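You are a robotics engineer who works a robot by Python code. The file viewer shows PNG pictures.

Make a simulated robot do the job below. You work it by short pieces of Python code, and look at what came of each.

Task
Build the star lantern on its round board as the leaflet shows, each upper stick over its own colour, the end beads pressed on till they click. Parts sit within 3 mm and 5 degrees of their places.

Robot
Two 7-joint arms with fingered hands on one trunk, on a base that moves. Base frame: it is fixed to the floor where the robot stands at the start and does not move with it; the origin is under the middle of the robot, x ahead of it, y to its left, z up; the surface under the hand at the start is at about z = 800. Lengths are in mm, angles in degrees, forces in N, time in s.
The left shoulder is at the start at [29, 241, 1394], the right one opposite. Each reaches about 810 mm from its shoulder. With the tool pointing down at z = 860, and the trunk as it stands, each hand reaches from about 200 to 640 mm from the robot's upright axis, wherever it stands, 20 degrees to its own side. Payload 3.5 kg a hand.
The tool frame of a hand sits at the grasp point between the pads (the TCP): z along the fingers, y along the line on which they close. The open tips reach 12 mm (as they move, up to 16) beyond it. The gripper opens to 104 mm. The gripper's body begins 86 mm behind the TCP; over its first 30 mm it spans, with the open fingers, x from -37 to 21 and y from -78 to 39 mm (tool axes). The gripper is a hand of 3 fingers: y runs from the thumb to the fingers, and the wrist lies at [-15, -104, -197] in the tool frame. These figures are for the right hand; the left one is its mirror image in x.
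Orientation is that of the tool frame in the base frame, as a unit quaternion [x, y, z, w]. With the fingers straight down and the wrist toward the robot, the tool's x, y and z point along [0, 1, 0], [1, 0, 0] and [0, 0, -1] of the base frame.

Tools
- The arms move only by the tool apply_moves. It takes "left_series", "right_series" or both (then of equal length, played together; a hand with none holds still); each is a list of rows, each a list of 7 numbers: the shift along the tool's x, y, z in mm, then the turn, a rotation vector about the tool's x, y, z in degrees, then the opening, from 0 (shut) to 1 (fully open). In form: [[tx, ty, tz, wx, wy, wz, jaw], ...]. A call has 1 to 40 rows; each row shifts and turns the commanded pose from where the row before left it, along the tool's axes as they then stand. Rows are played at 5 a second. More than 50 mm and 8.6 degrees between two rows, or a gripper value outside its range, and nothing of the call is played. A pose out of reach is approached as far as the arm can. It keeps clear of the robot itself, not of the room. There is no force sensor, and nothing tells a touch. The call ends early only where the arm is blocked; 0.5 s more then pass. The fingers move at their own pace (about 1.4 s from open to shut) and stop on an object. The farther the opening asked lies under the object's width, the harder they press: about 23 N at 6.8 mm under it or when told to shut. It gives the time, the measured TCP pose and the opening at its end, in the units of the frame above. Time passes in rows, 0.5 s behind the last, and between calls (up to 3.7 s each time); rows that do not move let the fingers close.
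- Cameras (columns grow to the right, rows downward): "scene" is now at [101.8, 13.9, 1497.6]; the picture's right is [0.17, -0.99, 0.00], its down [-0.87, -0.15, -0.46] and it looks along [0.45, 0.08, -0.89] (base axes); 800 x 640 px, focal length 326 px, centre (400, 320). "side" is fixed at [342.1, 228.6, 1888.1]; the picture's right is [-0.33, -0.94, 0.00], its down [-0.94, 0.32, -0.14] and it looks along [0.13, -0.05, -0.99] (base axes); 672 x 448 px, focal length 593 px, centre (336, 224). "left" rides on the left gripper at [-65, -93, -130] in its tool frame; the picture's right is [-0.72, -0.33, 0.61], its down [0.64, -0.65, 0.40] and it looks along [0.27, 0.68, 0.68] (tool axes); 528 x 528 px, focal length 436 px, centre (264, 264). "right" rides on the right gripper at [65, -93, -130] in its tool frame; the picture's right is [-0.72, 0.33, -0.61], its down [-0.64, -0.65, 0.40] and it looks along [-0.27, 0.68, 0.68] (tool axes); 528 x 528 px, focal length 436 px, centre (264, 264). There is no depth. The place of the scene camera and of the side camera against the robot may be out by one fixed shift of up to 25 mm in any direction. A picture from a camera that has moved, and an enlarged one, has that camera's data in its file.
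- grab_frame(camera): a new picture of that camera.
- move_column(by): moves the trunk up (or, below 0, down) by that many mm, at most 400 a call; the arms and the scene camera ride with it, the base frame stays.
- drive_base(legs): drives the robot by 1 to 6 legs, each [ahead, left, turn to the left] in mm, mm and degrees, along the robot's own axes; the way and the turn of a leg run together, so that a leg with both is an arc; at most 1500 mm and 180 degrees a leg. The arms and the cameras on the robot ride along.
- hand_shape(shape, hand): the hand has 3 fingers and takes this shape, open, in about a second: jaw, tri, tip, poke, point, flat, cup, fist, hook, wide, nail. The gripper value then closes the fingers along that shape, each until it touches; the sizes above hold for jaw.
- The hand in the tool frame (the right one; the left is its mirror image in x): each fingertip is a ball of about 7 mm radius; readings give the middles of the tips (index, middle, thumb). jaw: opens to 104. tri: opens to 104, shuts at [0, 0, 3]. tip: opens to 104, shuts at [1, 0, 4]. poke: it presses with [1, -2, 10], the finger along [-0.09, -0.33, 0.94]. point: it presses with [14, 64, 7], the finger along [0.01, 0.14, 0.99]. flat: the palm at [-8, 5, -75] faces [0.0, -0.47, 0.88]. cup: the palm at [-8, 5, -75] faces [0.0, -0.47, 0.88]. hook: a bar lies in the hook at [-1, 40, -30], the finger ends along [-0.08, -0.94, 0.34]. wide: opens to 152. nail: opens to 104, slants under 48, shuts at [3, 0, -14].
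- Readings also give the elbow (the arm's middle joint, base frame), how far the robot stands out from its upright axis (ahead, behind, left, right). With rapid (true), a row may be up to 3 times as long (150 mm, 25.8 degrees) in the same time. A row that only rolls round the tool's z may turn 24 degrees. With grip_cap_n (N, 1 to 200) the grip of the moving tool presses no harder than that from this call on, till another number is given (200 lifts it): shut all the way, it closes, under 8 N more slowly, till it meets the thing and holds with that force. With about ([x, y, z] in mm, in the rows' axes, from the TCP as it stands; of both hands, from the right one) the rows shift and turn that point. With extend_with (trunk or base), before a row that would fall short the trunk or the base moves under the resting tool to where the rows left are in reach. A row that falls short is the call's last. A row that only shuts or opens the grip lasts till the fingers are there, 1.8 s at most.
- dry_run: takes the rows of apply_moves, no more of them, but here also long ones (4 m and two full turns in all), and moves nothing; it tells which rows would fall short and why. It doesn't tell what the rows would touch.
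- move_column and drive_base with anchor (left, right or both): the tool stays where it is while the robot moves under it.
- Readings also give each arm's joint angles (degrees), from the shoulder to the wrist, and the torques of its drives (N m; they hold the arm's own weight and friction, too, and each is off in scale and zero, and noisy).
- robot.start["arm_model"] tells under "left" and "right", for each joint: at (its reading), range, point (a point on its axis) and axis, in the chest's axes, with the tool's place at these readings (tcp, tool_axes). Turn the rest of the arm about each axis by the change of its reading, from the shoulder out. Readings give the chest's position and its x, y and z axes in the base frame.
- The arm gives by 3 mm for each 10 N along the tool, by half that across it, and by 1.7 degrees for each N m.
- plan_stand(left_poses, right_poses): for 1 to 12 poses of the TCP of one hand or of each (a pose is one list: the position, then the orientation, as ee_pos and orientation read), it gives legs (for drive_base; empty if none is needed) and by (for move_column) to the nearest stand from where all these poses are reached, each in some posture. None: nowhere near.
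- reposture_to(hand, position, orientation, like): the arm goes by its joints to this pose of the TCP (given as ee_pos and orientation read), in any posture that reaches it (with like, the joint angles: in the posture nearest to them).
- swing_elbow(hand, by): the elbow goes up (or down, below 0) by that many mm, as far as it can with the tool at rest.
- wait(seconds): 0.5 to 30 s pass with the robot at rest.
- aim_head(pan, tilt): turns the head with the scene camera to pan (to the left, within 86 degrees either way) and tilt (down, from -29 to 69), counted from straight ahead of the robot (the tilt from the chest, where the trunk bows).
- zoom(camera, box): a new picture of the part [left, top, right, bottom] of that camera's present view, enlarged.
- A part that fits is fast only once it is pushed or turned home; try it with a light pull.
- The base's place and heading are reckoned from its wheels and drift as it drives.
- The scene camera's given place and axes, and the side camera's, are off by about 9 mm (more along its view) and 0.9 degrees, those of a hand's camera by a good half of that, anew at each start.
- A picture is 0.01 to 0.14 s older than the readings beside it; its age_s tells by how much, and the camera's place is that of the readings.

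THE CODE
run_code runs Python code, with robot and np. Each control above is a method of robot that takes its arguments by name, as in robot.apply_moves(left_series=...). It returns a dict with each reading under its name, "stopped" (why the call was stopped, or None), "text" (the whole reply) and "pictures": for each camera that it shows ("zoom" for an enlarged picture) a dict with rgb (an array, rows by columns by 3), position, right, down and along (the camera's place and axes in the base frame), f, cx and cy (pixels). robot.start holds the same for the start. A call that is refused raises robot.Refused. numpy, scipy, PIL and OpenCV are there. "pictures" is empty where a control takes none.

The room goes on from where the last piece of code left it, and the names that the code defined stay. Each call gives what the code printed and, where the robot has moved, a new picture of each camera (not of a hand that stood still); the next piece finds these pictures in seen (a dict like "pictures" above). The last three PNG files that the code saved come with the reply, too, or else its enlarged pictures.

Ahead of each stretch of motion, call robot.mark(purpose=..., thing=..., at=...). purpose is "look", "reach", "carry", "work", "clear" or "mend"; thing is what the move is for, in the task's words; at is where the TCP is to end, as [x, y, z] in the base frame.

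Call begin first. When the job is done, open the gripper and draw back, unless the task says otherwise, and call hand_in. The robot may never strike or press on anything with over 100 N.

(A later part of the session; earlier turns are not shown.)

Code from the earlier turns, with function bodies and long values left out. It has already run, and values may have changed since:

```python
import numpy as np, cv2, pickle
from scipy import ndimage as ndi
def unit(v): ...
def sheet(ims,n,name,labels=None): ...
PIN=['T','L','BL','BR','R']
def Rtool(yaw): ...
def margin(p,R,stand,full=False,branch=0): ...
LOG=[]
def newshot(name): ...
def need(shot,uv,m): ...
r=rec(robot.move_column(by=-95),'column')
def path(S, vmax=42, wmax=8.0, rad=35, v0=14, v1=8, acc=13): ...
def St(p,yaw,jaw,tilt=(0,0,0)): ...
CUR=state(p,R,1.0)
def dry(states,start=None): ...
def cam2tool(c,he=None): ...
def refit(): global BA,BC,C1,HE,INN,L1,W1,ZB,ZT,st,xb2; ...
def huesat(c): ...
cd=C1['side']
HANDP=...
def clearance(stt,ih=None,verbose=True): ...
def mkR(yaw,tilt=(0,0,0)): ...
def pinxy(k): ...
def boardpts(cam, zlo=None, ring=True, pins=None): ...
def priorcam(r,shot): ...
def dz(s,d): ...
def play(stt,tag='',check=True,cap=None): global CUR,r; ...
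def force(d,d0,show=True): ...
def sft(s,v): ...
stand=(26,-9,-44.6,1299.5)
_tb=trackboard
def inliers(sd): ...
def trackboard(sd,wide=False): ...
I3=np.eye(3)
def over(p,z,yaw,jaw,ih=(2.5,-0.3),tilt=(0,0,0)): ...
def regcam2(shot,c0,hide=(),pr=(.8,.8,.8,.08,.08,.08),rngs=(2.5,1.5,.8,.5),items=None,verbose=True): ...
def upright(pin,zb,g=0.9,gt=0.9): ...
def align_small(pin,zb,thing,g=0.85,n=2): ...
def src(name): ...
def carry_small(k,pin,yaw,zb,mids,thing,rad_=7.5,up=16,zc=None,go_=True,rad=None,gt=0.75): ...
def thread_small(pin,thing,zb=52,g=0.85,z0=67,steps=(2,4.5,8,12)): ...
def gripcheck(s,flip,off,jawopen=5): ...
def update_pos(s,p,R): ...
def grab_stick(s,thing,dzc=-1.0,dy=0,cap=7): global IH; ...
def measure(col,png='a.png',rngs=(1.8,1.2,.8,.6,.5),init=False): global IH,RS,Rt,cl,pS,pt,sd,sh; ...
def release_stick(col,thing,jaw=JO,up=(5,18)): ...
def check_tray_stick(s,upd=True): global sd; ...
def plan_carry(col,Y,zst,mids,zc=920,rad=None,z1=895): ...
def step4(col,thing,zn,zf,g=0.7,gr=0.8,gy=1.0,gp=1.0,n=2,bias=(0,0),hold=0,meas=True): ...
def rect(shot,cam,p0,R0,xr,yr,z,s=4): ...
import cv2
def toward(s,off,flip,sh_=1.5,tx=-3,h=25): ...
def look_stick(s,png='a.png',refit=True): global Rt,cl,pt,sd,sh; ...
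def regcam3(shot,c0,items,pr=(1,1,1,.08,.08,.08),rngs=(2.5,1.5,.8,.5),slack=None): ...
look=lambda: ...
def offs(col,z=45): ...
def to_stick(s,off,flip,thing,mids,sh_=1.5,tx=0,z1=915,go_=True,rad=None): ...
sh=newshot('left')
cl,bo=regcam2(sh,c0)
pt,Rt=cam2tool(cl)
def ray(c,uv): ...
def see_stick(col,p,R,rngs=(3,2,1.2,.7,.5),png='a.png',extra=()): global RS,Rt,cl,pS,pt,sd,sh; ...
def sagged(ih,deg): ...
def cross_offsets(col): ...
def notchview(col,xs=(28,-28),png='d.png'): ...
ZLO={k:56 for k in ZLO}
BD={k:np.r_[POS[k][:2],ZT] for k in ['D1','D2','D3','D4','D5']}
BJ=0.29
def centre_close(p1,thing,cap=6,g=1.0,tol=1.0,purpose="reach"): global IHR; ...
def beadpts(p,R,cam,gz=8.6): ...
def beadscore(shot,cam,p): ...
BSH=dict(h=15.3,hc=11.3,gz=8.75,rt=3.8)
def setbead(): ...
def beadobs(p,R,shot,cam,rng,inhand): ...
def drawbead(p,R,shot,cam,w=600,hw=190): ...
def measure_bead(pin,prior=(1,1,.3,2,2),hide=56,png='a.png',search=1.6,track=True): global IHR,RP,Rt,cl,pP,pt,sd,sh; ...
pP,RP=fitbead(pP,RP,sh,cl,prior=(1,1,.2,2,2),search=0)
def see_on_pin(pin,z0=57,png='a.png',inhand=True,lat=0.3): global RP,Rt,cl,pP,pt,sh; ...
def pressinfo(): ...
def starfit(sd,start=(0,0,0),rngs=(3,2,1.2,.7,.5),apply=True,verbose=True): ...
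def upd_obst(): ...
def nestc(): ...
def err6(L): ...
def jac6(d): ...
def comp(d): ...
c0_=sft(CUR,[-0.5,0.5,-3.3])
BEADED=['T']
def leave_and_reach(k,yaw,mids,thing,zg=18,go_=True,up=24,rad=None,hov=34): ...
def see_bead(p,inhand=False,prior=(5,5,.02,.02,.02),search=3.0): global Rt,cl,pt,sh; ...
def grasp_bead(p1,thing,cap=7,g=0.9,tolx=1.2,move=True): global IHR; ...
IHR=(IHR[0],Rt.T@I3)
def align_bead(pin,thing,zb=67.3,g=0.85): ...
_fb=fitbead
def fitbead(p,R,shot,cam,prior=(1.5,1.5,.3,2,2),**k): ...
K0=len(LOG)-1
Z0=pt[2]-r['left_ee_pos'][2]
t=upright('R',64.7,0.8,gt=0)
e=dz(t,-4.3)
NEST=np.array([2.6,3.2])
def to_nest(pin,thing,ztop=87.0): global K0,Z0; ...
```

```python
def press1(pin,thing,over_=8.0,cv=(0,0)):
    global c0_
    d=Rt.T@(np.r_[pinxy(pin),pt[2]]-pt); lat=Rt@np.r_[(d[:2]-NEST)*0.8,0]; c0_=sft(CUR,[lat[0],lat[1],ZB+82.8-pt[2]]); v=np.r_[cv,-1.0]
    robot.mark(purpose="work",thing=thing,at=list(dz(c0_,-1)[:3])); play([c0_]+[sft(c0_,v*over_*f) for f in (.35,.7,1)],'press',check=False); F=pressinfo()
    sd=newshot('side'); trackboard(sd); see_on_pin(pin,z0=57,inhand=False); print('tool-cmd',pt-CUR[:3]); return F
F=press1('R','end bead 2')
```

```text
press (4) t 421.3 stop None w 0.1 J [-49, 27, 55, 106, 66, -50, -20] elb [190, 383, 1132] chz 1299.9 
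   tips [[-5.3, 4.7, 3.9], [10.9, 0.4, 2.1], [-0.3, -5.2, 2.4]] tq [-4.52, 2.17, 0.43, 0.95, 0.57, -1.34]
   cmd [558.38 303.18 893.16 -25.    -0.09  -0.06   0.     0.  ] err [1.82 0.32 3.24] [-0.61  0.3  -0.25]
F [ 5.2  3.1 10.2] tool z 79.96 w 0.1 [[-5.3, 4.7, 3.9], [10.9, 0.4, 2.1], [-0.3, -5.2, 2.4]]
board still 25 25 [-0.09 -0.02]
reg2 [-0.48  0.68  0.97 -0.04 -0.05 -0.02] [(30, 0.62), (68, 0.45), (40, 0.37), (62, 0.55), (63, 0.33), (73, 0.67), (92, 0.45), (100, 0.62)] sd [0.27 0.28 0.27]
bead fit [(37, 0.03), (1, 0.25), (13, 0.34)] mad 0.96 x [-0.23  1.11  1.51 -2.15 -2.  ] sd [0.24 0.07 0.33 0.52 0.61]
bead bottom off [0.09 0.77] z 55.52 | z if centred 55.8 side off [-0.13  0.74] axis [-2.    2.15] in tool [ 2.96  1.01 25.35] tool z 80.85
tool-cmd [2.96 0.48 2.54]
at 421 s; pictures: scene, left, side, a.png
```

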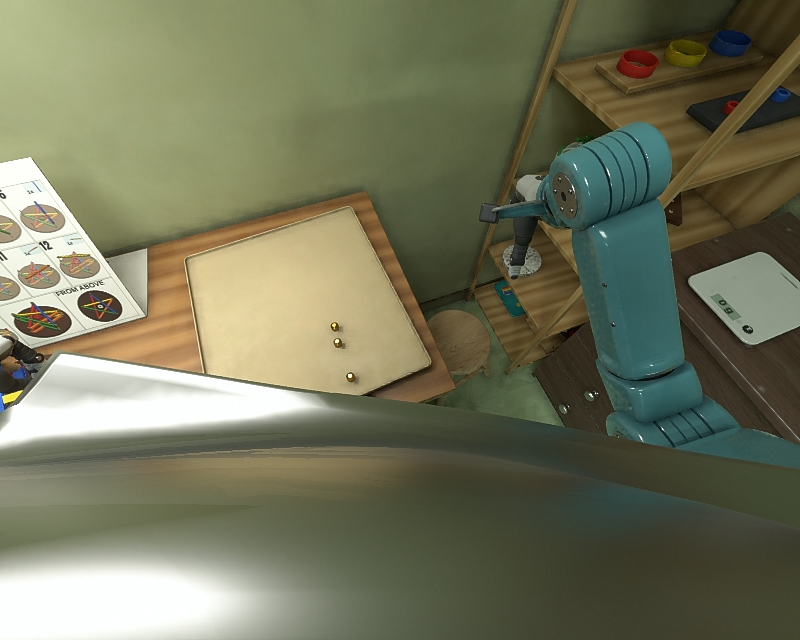

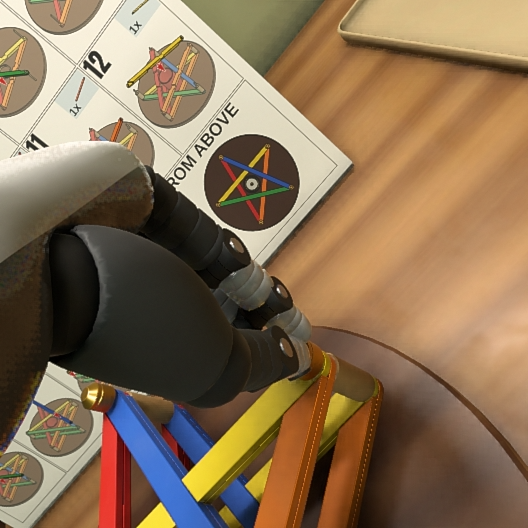

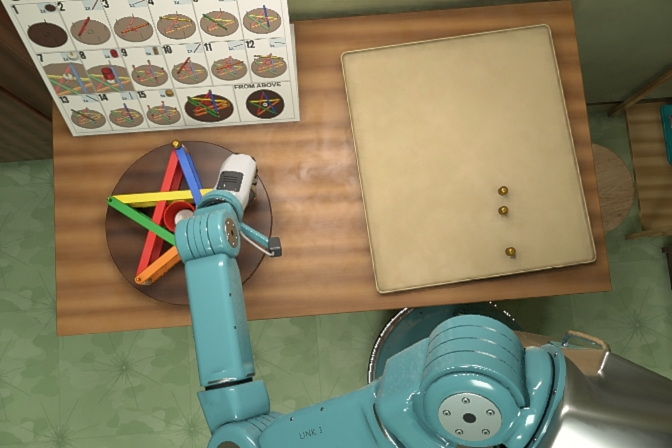

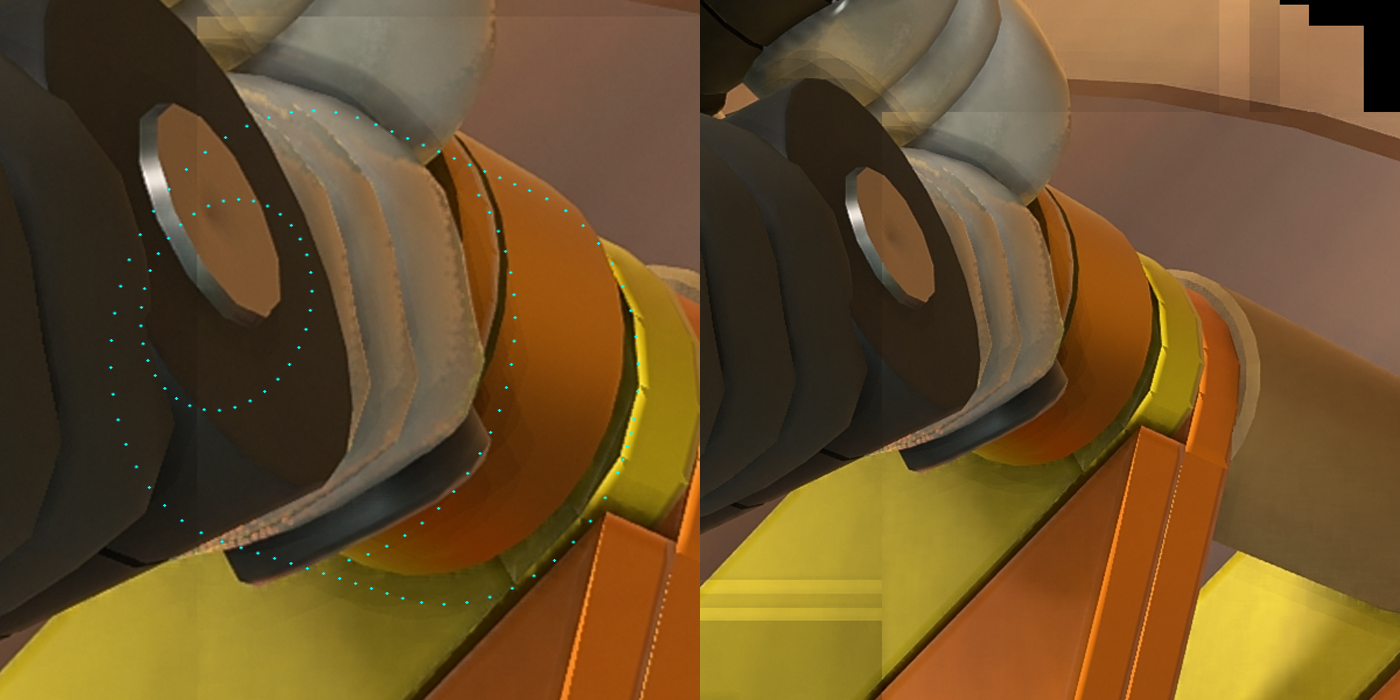

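```python
def bead_height(pin,shot,cam,inhand=False,zs=np.arange(55.6,62,0.1),verbose=True):
    # upright and centred: scan the height, score by edge strength along outline and groove
    p=np.r_[pinxy(pin),ZB+58]; c=cam.proj(p+[0,0,7.5]); need(shot,c,250); l,t=int(c[0]-330),int(c[1]-330)
    raw=shot.img[t:t+660,l:l+660].astype(np.float32); im=np.sqrt(raw+4); gx=ndi.gaussian_filter(im,(1.2,1.2,0),order=(0,1,0)); gy=ndi.gaussian_filter(im,(1.2,1.2,0),order=(1,0,0))
    h,s,v=huesat(ndi.gaussian_filter(raw,(1.5,1.5,0))); cls=(h>18)&(h<52)&(s>0.5)&(v>0.05)
    P,N,T=beadpts(p,I3,cam,BSH['gz']); k=(T!=1)&~((T==0)&(N[:,1]>0.3)&inhand); P,N,T=P[k],N[k],T[k]; w=np.cross(unit((p-cam.pos)*[1,1,0]),[0,0,1.]); out=[]
    for e in np.arange(-.5,.51,.1):
        U=np.clip(cam.proj((p+P+e*w)[None]+(zs-58)[:,None,None]*np.array([0,0,1.]))-[l,t],12,647); i,j=U[...,1].round().astype(int),U[...,0].round().astype(int); Ui=U-N*6
        sc=(np.minimum(np.linalg.norm(gx[i,j]*N[:,:1]+gy[i,j]*N[:,1:],axis=2),0.5)*cls[Ui[...,1].astype(int),Ui[...,0].astype(int)]).mean(1); out.append((sc.max(),zs[sc.argmax()],e))
    sc,z,e=max(out); p1,R1=fitbead(np.r_[pinxy(pin),ZB+z]+e*w,I3,shot,cam,prior=(.1,.1,1,.5,.5),search=0,inhand=inhand,rngs=(.3,.25,.25),verbose=False)
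    if verbose: print('bead on',pin,'scan z',round(z,2),'side',round(e,1),'score',round(float(sc),3),'fit z',round(p1[2]-ZB,2))
    return p1,R1
def see_on_pin(pin,z0=57,png='a.png',inhand=False,reg=True):
    global sh,cl,pt,Rt,pP,RP
    if reg: sh=newshot('left'); c0=priorcam(r,sh); cl,bo=regcam2(sh,c0,{**{k:55 for k in BEADED},pin:55}); pt,Rt=cam2tool(cl)
    pP,RP=bead_height(pin,sh,cl,inhand); print('in tool',Rt.T@(pP-pt),'tool z',round(pt[2]-ZB,2)); c=cl.proj(pP); need(sh,c+[60,30],250)
    sheet([drawbead(pP,RP,sh,cl,700),cv2.resize(sh.crop(c,300,700/600),(700,700))],2,png); return pP,RP
see_on_pin('R',reg=False)
```

```text
bead on R scan z 57.2 side -0.1 score 0.236 fit z 57.16
in tool [ 2.4   1.31 23.71] tool z 80.85
at 421 s; pictures: a.png
```

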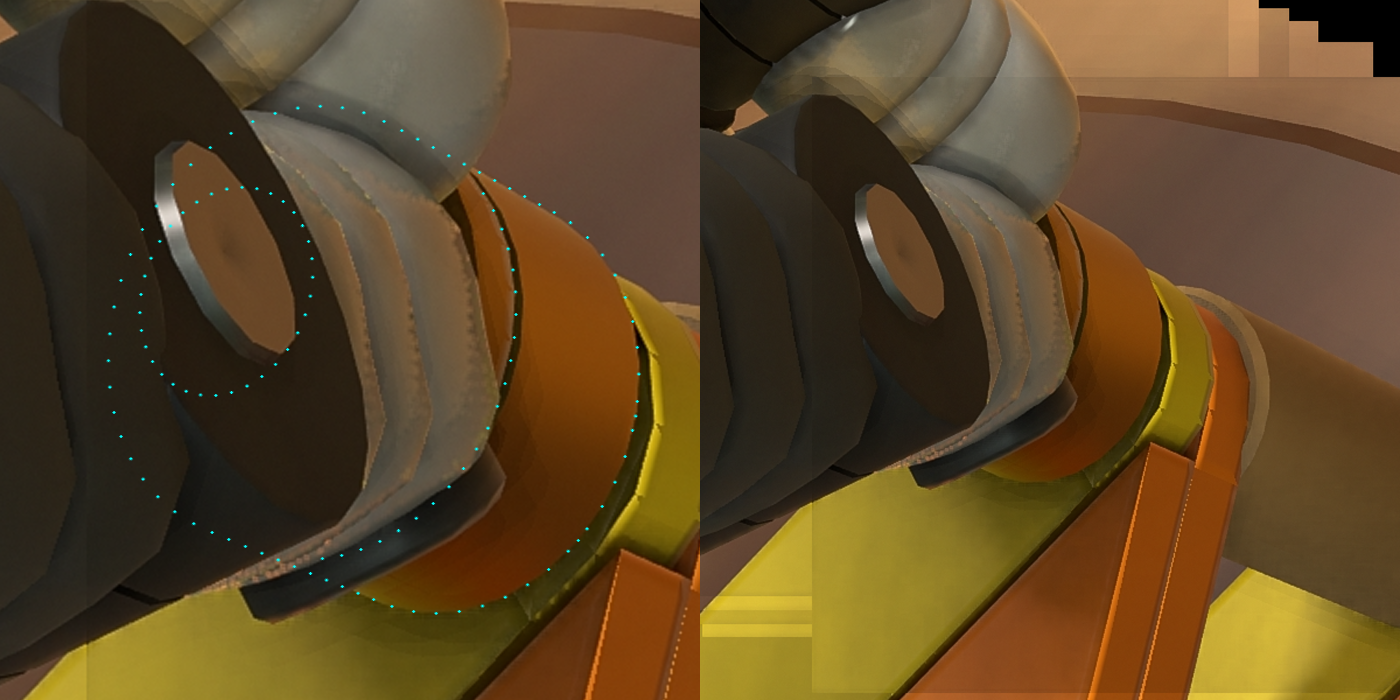

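```python
def to_pull(pin,thing,off):
    global K0,Z0
    c=CUR.copy(); u=dz(c0_,0.3); o=u.copy(); o[7]=0.23; R=mkR(CUR[3],CUR[4:7]); t=o.copy(); t[:3]=np.r_[pinxy(pin),ZB+57]-R@[1.5,1.2,12.6]-off; m=o+(t-o)*0.6
    robot.mark(purpose="work",thing=thing,at=list(t[:3])); play([c+(u-c)*.6,u,o,m,t],'to pull',check=False)
    K0=len(LOG)-1; see_on_pin(pin,inhand=True); Z0=pt[2]-r['left_ee_pos'][2]; print('tool-cmd',pt-CUR[:3])
def pull(pin,thing,cap=2.5):
    d=Rt.T@(np.r_[pinxy(pin),ZB+57]-pt); e=d-[1.5,1.2,12.4]; go=np.linalg.norm(e[:2])>1.3 or e[2]>0.9; t=sft(CUR,Rt@(e*[.8,.8,1])) if go else CUR.copy(); c=t.copy(); c[7]=0
    robot.mark(purpose="work",thing=thing,at=list(t[:3])); play(([t] if go else [])+[c,c],'pinch',check=False,cap=cap); pressinfo(); K1=len(LOG)-1
    play([dz(c,2),dz(c,4),dz(c,5.0)],'light pull',check=False); pressinfo(); force(LOG[-1],LOG[K1])
    sd=newshot('side'); trackboard(sd); see_on_pin(pin,inhand=True)
to_pull('R','end bead 2',np.array([0.9,1.0,-2.8]))
```

```text
to pull (5) t 423.4 stop None w 23.4 J [-48, 27, 54, 105, 66, -49, -21] elb [195, 378, 1124] chz 1299.1 
   tips [[-5.9, 18.8, 4.0], [11.1, 18.7, 4.3], [-0.8, -20.2, 3.0]] tq [-3.29, 4.55, 5.66, 3.1, 0.24, 0.69]
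   cmd [561.03 303.32 887.26 -25.    -0.09  -0.06   0.     0.23] err [-1.43 -0.02 -1.16] [-0.01 -0.   -0.35]
reg2 [-0.08  0.75  1.23 -0.04  0.03 -0.1 ] [(15, 0.28), (65, 0.29), (38, 0.57), (28, 0.16), (57, 0.34), (44, 0.7), (62, 0.48), (80, 0.54)] sd [0.26 0.28 0.29]
bead on R scan z 57.2 side -0.2 score 0.432 fit z 57.16
in tool [ 2.75  1.85 12.29] tool z 69.45
tool-cmd [-0.27  0.35 -2.95]
at 423 s; pictures: scene, left, side, a.png
```

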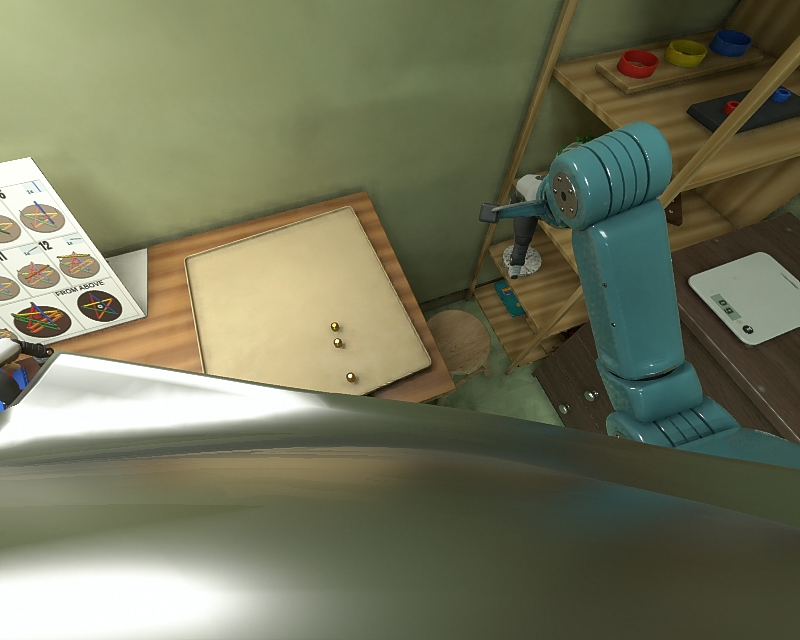

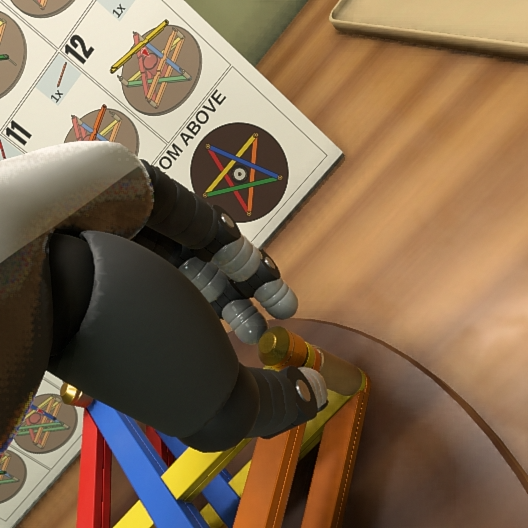

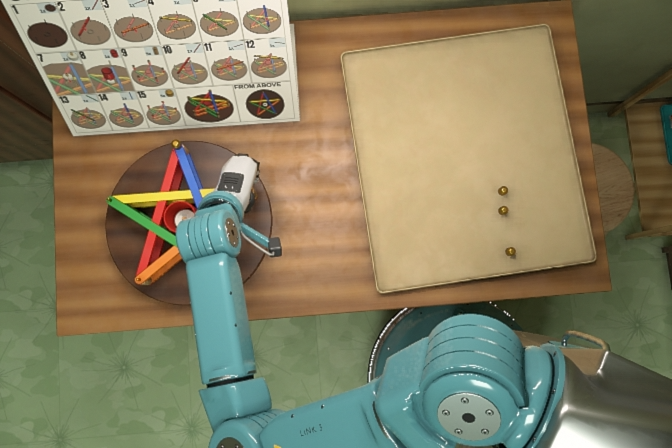

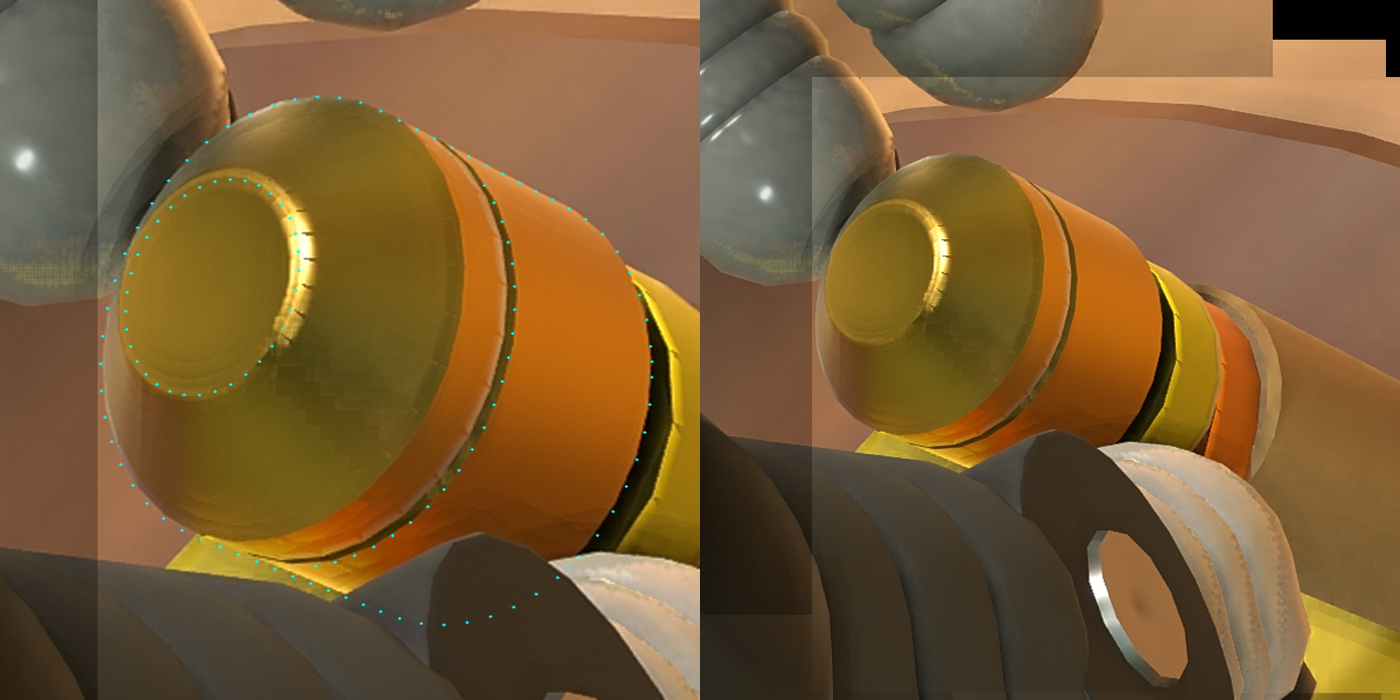

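```python
pull('R','end bead 2')
```

```text
pinch (3) t 424.7 stop None w 6.9 J [-48, 27, 54, 104, 66, -49, -21] elb [195, 380, 1127] chz 1299.0 
   tips [[-5.9, 9.8, 5.1], [10.6, 11.2, 3.9], [-0.4, -13.5, 3.9]] tq [-3.54, 4.07, 5.62, 2.37, -0.05, 0.53]
   cmd [561.97 303.84 887.21 -25.    -0.09  -0.06   0.     0.  ] err [-0.67 -0.54 -1.31] [-0.01 -0.   -0.35]
F [-0.  -1.2  1.4] tool z 69.25 w 6.9 [[-5.9, 9.8, 5.1], [10.6, 11.2, 3.9], [-0.4, -13.5, 3.9]]
light pull (3) t 425.6 stop None w 5.5 J [-48, 27, 54, 105, 66, -50, -21] elb [195, 378, 1124] chz 1299.0 
   tips [[-5.9, 9.8, 5.1], [10.6, 11.2, 3.9], [-0.1, -14.4, 4.5]] tq [-3.98, 5.12, 7.62, 2.53, -0.09, 1.01]
   cmd [561.97 303.84 892.21 -25.    -0.09  -0.06   0.     0.  ] err [-1.37 -0.54 -3.41] [ 0.05 -0.1  -0.35]
F [ 0.1 -3.1 -3.6] tool z 72.15 w 5.5 [[-5.9, 9.8, 5.1], [10.6, 11.2, 3.9], [-0.1, -14.4, 4.5]]
force on hand [ 0.12 -1.87 -4.98] sd [0.91 0.57 1.38] res [-0.48  0.15  0.01 -0.32  0.09  0.05  0.01]
board still 11 14 [-0.83 -0.53]
reg2 [-0.75  0.29  1.73 -0.06 -0.08 -0.07] [(26, 0.45), (67, 0.57), (42, 0.47), (44, 0.4), (54, 0.34), (55, 0.71), (71, 0.55), (90, 0.65)] sd [0.26 0.28 0.28]
bead on R scan z 57.3 side -0.5 score 0.284 fit z 57.35
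in tool [ 1.96  0.01 14.63] tool z 71.99
at 426 s; pictures: scene, left, side, a.png
```

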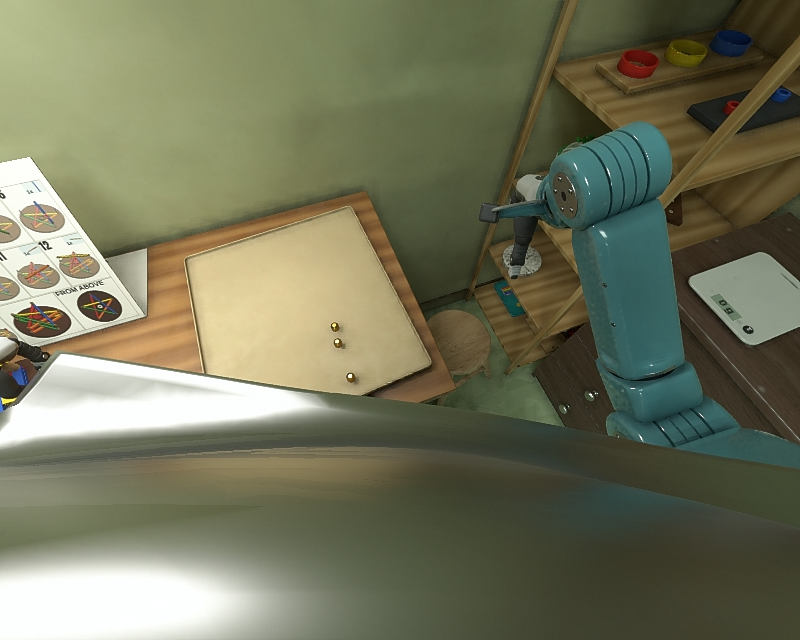

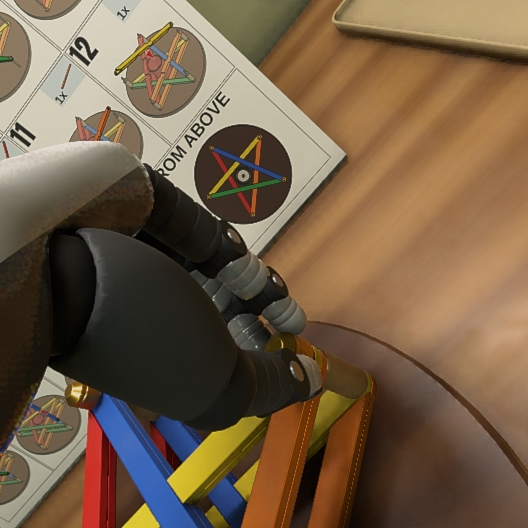

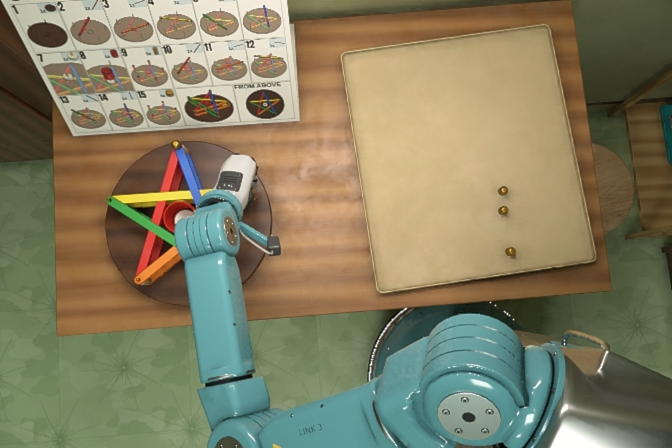

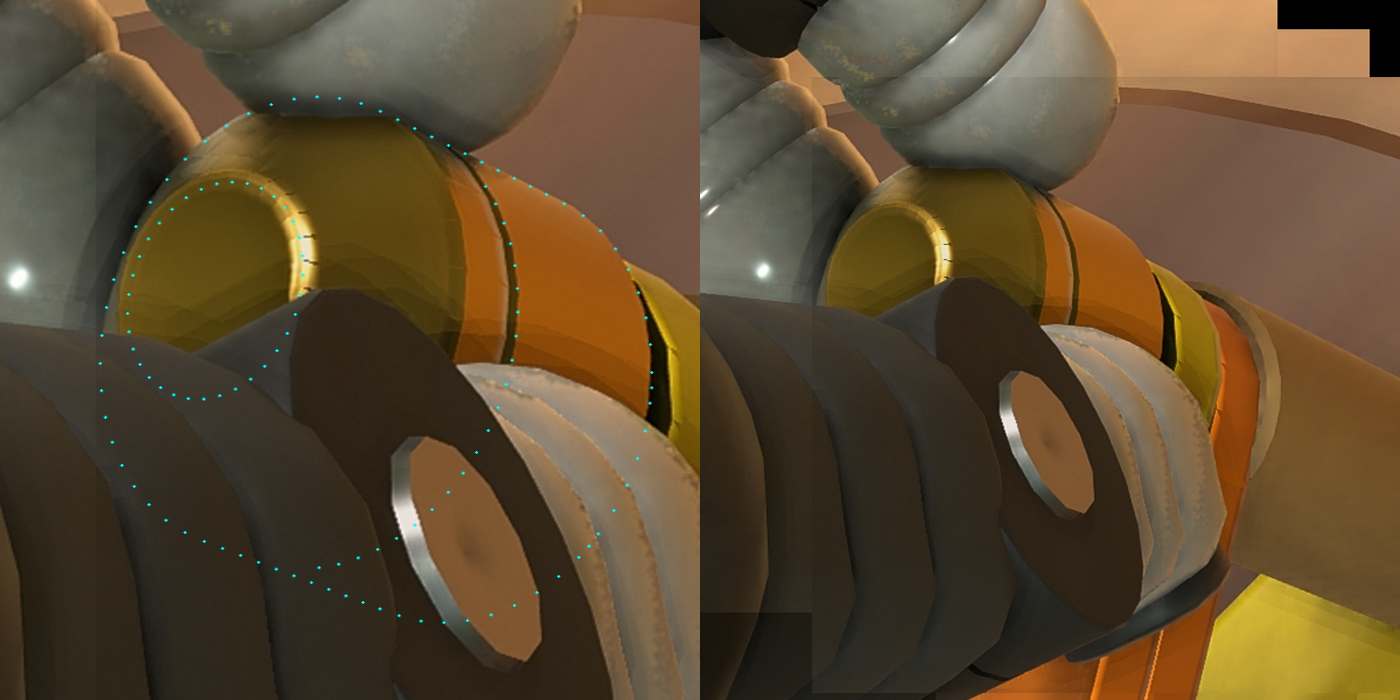

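```python
BEADED=['T','R']; upd_obst()
ys=np.arange(-120,131,15); print('    ',' '.join('%4d'%y for y in ys))
for k in ('D2','D3','D4'): print(k,' ',' '.join('%4d'%margin(np.r_[BD[k][:2],ZT+13],Rtool(y),stand) for y in ys))
for k in ('BR','BL','L'): print(k.ljust(3),'',' '.join('%4d'%min(margin(np.r_[pinxy(k),ZB+z],Rtool(y),stand) for z in (68,92)) for y in ys))
for i,L in enumerate(LOG):
    if 'cmd' in L and min(np.linalg.norm(L['cmd'][:2]-pinxy(k)) for k in ('BR','BL','L'))<15 and L['tag'].startswith(('carry','align')): print(i,L['tag'],L['cmd'][:4].round(),err6(L)[:3].round(1))
```

```text
-120 -105  -90  -75  -60  -45  -30  -15    0   15   30   45   60   75   90  105  120
D2     47   42   37   33   30   29   30   30   24   18   12    7    1    1    7   14   22
D3     40   35   31   27   25   25   26   25   19   13    7    2    4    9   15   22   29
D4     29   25   22   20   15    7    1   -1    0    4    6   11   16   22   27   30   33
BR     13   13   16   18   23   26   27   23   20   20   17   15   14   16   19   23   29
BL    -44  -42  -36  -24    6   26   29   32   36   38   37   37   37   38   40   41   39
L    -137 -132 -120 -104  -83  -60  -34    2   29   41   48   49   50   48   40   28  -10
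94 carryS1 (16) [629. 526. 915.  15.] [ 1.9 -2.6  0.7]
95 align (2) [628. 528. 912.  15.] [-0.8  0.3 -0.6]
115 carryS4 (18) [485. 524. 916.  45.] [ 1.   1.6 -2.1]
121 carryS5 (13) [442. 381. 916.  45.] [-0.3  0.8 -1.2]
122 align (2) [443. 379. 914.  45.] [-1.8 -0.8 -1.5]
at 426 s; pictures: none, as the robot has not moved
```

```python
def leave_and_reach(k,yaw,mids,thing,zg=18,go_=True,up=28,rad=None,hov=34,ease=2.5):
    o=dz(CUR,-ease); o[7]=0.22; tg=over(BD[k],ZT+zg,yaw,BJ,(1.5,1.1)); ab=dz(tg,hov); f=dz(o,up+ease)
    S=[o,f]+[St([x,y,z],yw,BJ) for x,y,z,yw in mids]+[ab,tg]
    stt=np.r_[[o],path(S,rad=rad or [14]+[100]*len(mids)+[14],v0=12,v1=5,acc=12)]
    here=min(PIN,key=lambda q:np.linalg.norm(pinxy(q)-CUR[:2])); b=clearance(stt,verbose=False); b={kk:round(v) for kk,v in b.items() if v<30 and kk not in(k,here)}; tx=dry(stt); print(b,len(stt),tx.strip())
    if go_:
        assert 'every row' in tx and min(list(b.values())+[9])>3
        robot.mark(purpose="reach",thing=thing,at=list(tg[:3])); play(stt,'to'+k,cap=7)
    return stt
for yw in (15,22): stt=leave_and_reach('D2',yw,[],'end bead 3',zg=19,go_=False)
print(np.round(stt[:,:4])); print(HANDP.round(0))
```

```text
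{'D3': 15} 17 every row is in reach
{'D3': 17} 17 every row is in reach
[[ 562.  304.  890.  -25.]
 [ 562.  304.  901.  -25.]
 [ 559.  295.  918.  -24.]
 [ 548.  263.  914.  -21.]
 [ 536.  225.  909.  -16.]
 [ 523.  188.  903.  -12.]
 [ 511.  151.  898.   -8.]
 [ 499.  114.  892.   -4.]
 [ 486.   76.  887.   -0.]
 [ 474.   39.  881.    4.]
 [ 461.    2.  876.    8.]
 [ 449.  -36.  870.   12.]
 [ 437.  -73.  865.   16.]
 [ 424. -109.  860.   20.]
 [ 419. -127.  844.   22.]
 [ 419. -127.  828.   22.]
 [ 419. -127.  823.   22.]]
[[   0    0    3   10]
 [   0   25  -20   14]
 [   0  -25  -18   12]
 [   0   25  -45   16]
 [   0  -40  -50   24]
 [   5    0  -85   30]
 [  10  -50 -125   42]
 [  15 -104 -197   60]
 [ -65  -93 -130   24]]
at 426 s; pictures: scene, side
```

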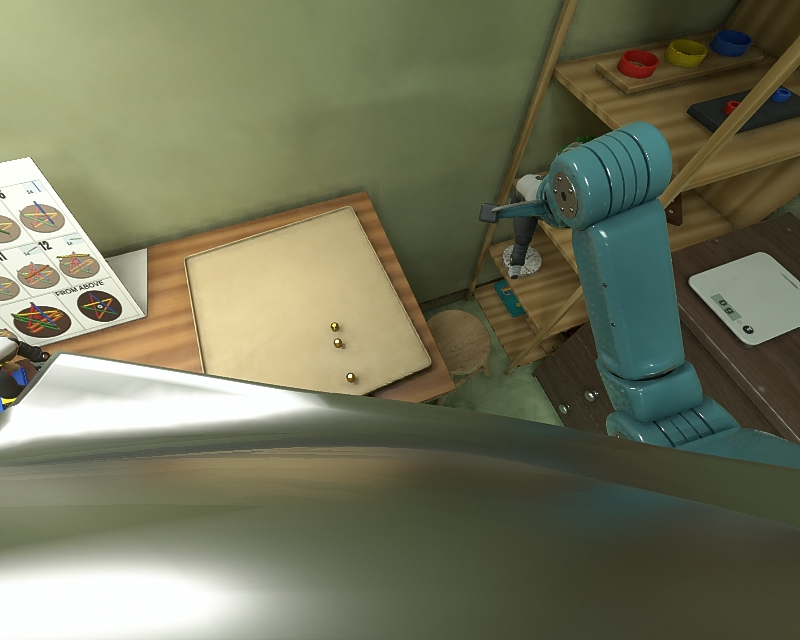

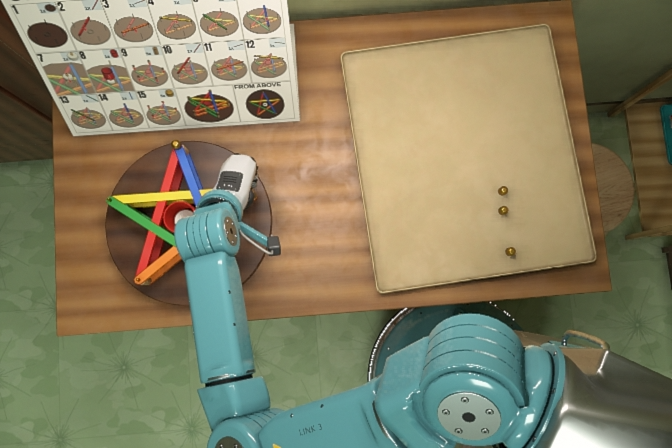

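```python
stt=leave_and_reach('D2',20,[],'end bead 3',zg=19)
p1,R1=see_bead(BD['D2'])
sd=newshot('side'); trackboard(sd); starfit(sd,apply=False,rngs=(1.5,1,.6,.5))
```

```text
{'D3': 16} 17 every row is in reach
toD2 (17) t 429.3 stop None w 29.6 J [0, -2, -24, 102, -41, -97, 82] elb [212, 109, 999] chz 1301.1 
   tips [[-6.8, 22.2, 4.3], [10.9, 21.9, 3.4], [0.5, -22.6, 3.1]] tq [3.46, -1.5, -0.52, 4.89, -0.54, 0.39]
   cmd [ 418.51 -126.81  822.95   20.      0.      0.      0.      0.29] err [ 0.79 -1.39  0.15] [-0.29 -0.22 -0.27]
bead fit [(61, 0.1), (16, -0.35), (19, 0.02)] mad 0.24 x [ 0.19 -0.18 -0.    0.    0.  ] sd [0.03 0.03 0.02 0.02 0.02]
moved [ 0.19 -0.18 -0.  ] in tool [ 2.7   0.05 18.3 ] axis [ 0. -0.] [[-6.8, 22.2, 4.3], [10.9, 21.9, 3.4], [0.5, -22.6, 3.1]]
BOARD MOVED [-0.46  0.21] -0.23159916297810312 20 27
star fit [ 0.18  0.52 -0.11] [175, 195, 166, 179, 198] med 0.56
at 429 s; pictures: scene, left, side, a.png
```

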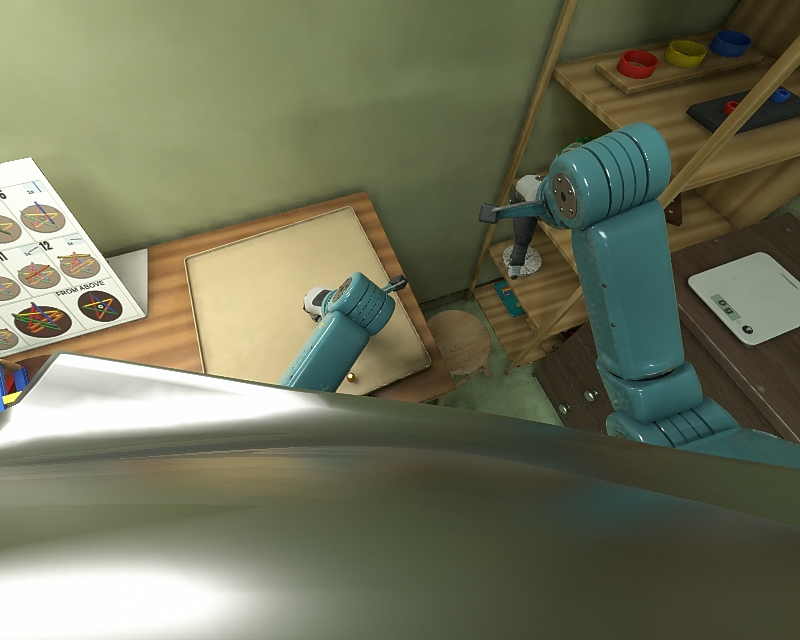

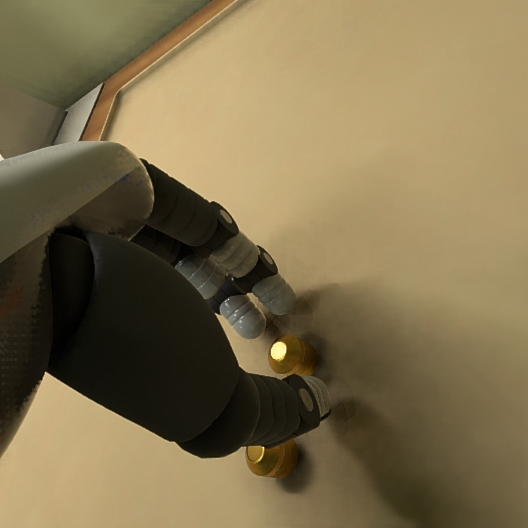

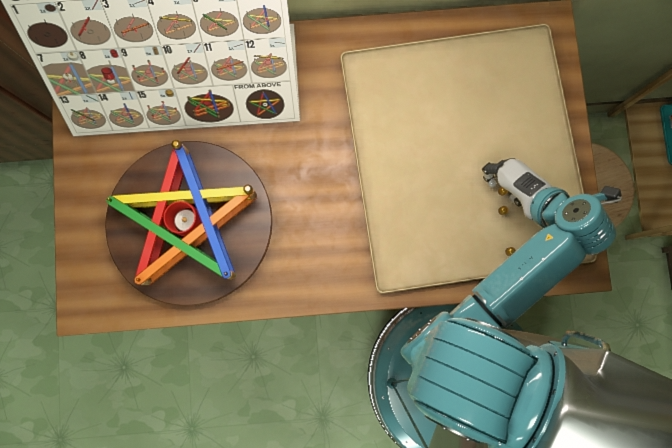

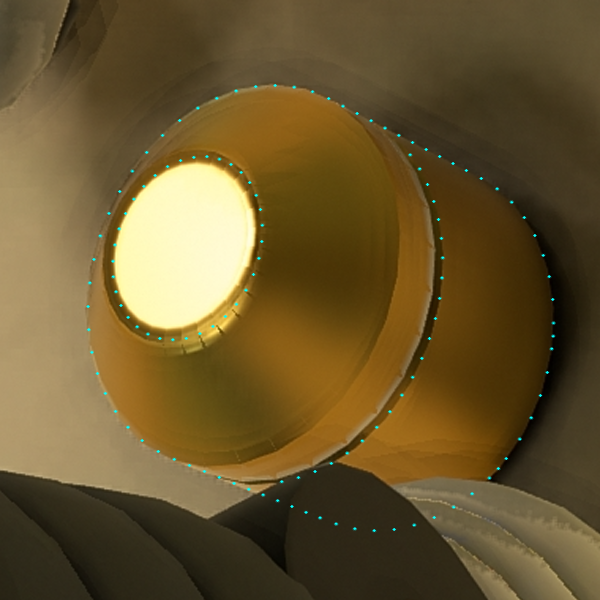

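```python
for k in BEADED: ZLO[k]=70
_tb(sd); print(inliers(sd)); upd_obst()
ims=[]; P,D,L=boardpts(cd,ZLO,False)
for k in PIN:
    c=cd.proj(np.r_[pinxy(k),ZB+62]); need(sd,c,60); Q=P if k not in BEADED else np.r_[pinxy(k),ZB+57]+beadpts(np.r_[pinxy(k),ZB+57],I3,cd)[0][::2]; ims.append(sd.crop(c,55,3,cd.proj(Q)))
sheet(ims,5,'b.png',PIN)
BIH=np.array([1.5,1.1,13.1]); p1=grasp_bead(p1,'end bead 3')
```

```text
board [558.06 430.2 ] -15.9 moved [-0.01 -0.05 -0.02] inl 25 of 36 med 0.09
25
down (2) t 430.2 stop None w 25.6 J [0, -2, -25, 102, -40, -97, 84] elb [215, 113, 997] chz 1299.8 
   tips [[-5.7, 18.1, 3.2], [11.5, 18.4, 4.4], [0.4, -18.3, 2.7]] tq [3.6, -1.54, -0.29, 4.53, -0.61, 0.22]
   cmd [ 417.28 -126.13  817.75   20.      0.      0.      0.      0.24] err [ 0.92 -0.57 -0.75] [-0.2  -0.28 -0.27]
bead fit [(41, 0.02), (16, -0.48), (19, 0.08)] mad 0.24 x [-0.32  0.5  -0.    0.   -0.  ] sd [0.03 0.03 0.02 0.02 0.02]
moved [-0.32  0.5  -0.  ] in tool [ 1.39  1.03 13.08] axis [-0. -0.] [[-5.7, 18.1, 3.2], [11.5, 18.4, 4.4], [0.4, -18.3, 2.7]]
force on hand [ 0.07 -0.79  0.  ] sd [0.69 0.46 1.05] res [ 0.43 -0.28  0.07 -0.23 -0.01 -0.01 -0.04]
close (3) t 431.7 stop None w 6.7 J [0, -2, -25, 102, -40, -97, 84] elb [217, 113, 995] chz 1299.8 
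   tips [[-5.7, 10.2, 4.6], [10.8, 10.0, 4.3], [0.1, -13.4, 2.8]] tq [3.38, -1.09, -0.08, 3.9, -0.64, 0.16]
   cmd [ 417.28 -126.13  817.75   20.      0.      0.      0.      0.  ] err [ 0.72 -0.97 -0.85] [-0.2  -0.28 -0.27]
bead fit [(37, -0.01), (17, -0.58), (10, 0.02)] mad 0.42 x [-0.63  0.3  -0.01  1.2  -1.67] sd [0.07 0.07 0.1  0.36 0.53]
moved [-0.37  0.49 -0.  ] in tool [ 2.28  1.21 13.  ] axis [-1.7 -1.2] [[-5.7, 10.2, 4.6], [10.8, 10.0, 4.3], [0.1, -13.4, 2.8]]
nest [ 2.4 -0.3 13.3]
at 432 s; pictures: scene, left, side, b.png, a.png
```

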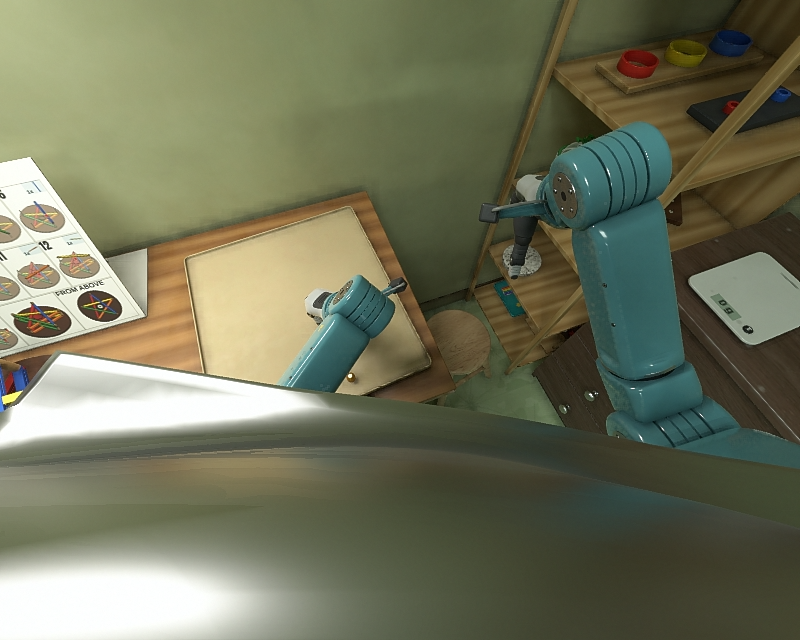

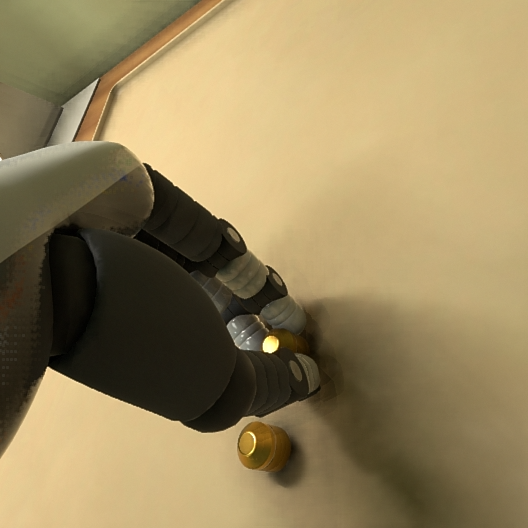

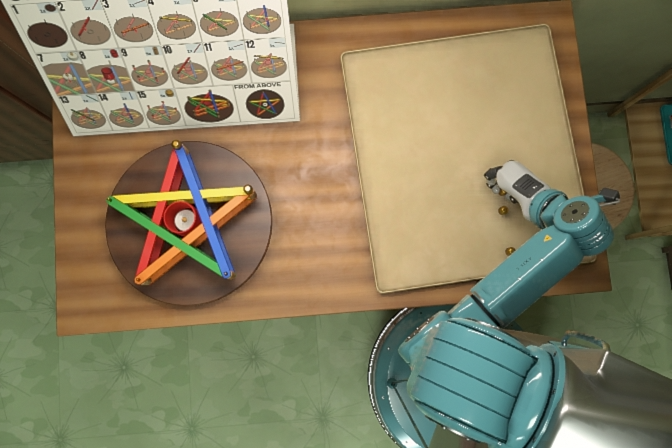

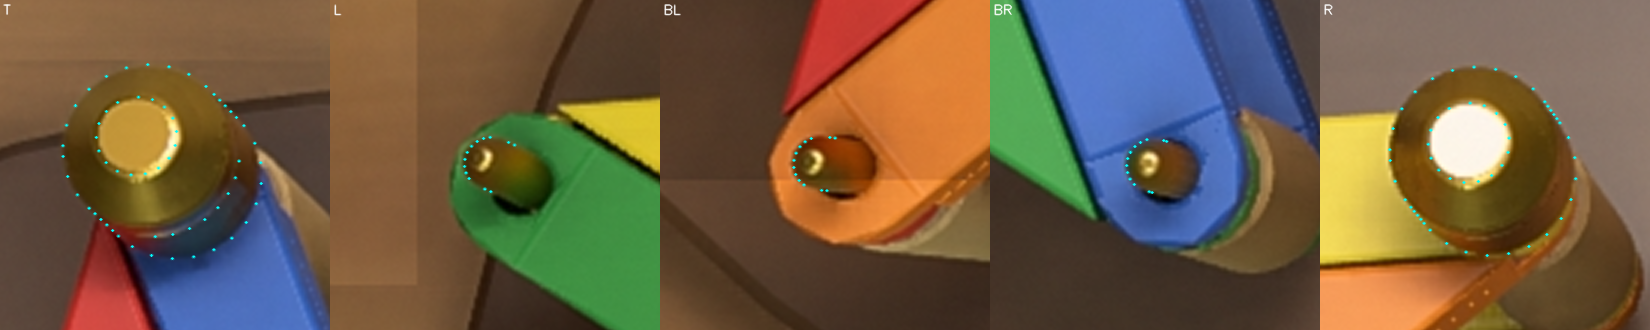

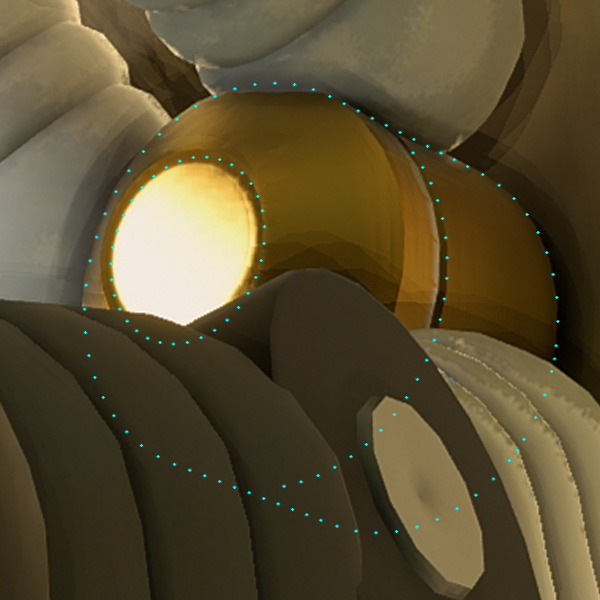

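```python
IHR=(IHR[0],Rt.T@I3)
stt=carry_small('D2','L',22,71.0,[(485,90,912,21)],'end bead 3',rad_=8,up=26,zc=919,rad=[12,80,14])
measure_bead('L',search=2.6,prior=(1.5,1.5,.3,2,2))
```

```text
part clear {'L': 5, 'R': 13, 'D3': 18, 'shade': 27}
clear {'L': 5, 'R': 14, 'D3': 12, 'shade': 28}
22 every row is in reach [627.46 531.41 898.87  22.    -0.16  -0.18   0.     0.  ]
carryD2 (22) t 436.5 stop None w 7.7 J [-44, 41, 64, 65, 58, -44, 4] elb [273, 393, 1151] chz 1300.6 
   tips [[-6.0, 8.8, 4.0], [11.3, 10.4, 3.5], [-0.5, -12.0, 2.9]] tq [-4.04, 6.53, 5.21, 2.64, -0.05, 0.98]
   cmd [627.46 531.41 898.87  22.    -0.16  -0.18   0.     0.  ] err [-2.76 -0.71 -1.07] [-0.42  0.15 -0.27]
BOARD MOVED [-0.31 -0.23] 0.056390392349888074 2 8
reg2 [-0.33  0.18 -0.5  -0.05 -0.03 -0.02] [(37, 0.71), (29, 0.46), (12, 0.56), (64, 0.35), (78, 0.31)] sd [0.28 0.29 0.45]
bead fit [(34, 0.03), (3, 0.2), (8, -0.24)] mad 0.38 x [ 0.47  1.43  0.02 -0.95  2.03] sd [0.16 0.2  0.28 0.47 0.69]
in hand [ 3.39  1.84 12.99] tool-cmd [-3.78  0.08 -1.5 ] | bottom err [-3.17  1.57] z 69.54 axis [1.82 0.68]
at 437 s; pictures: scene, left, side, a.png
```

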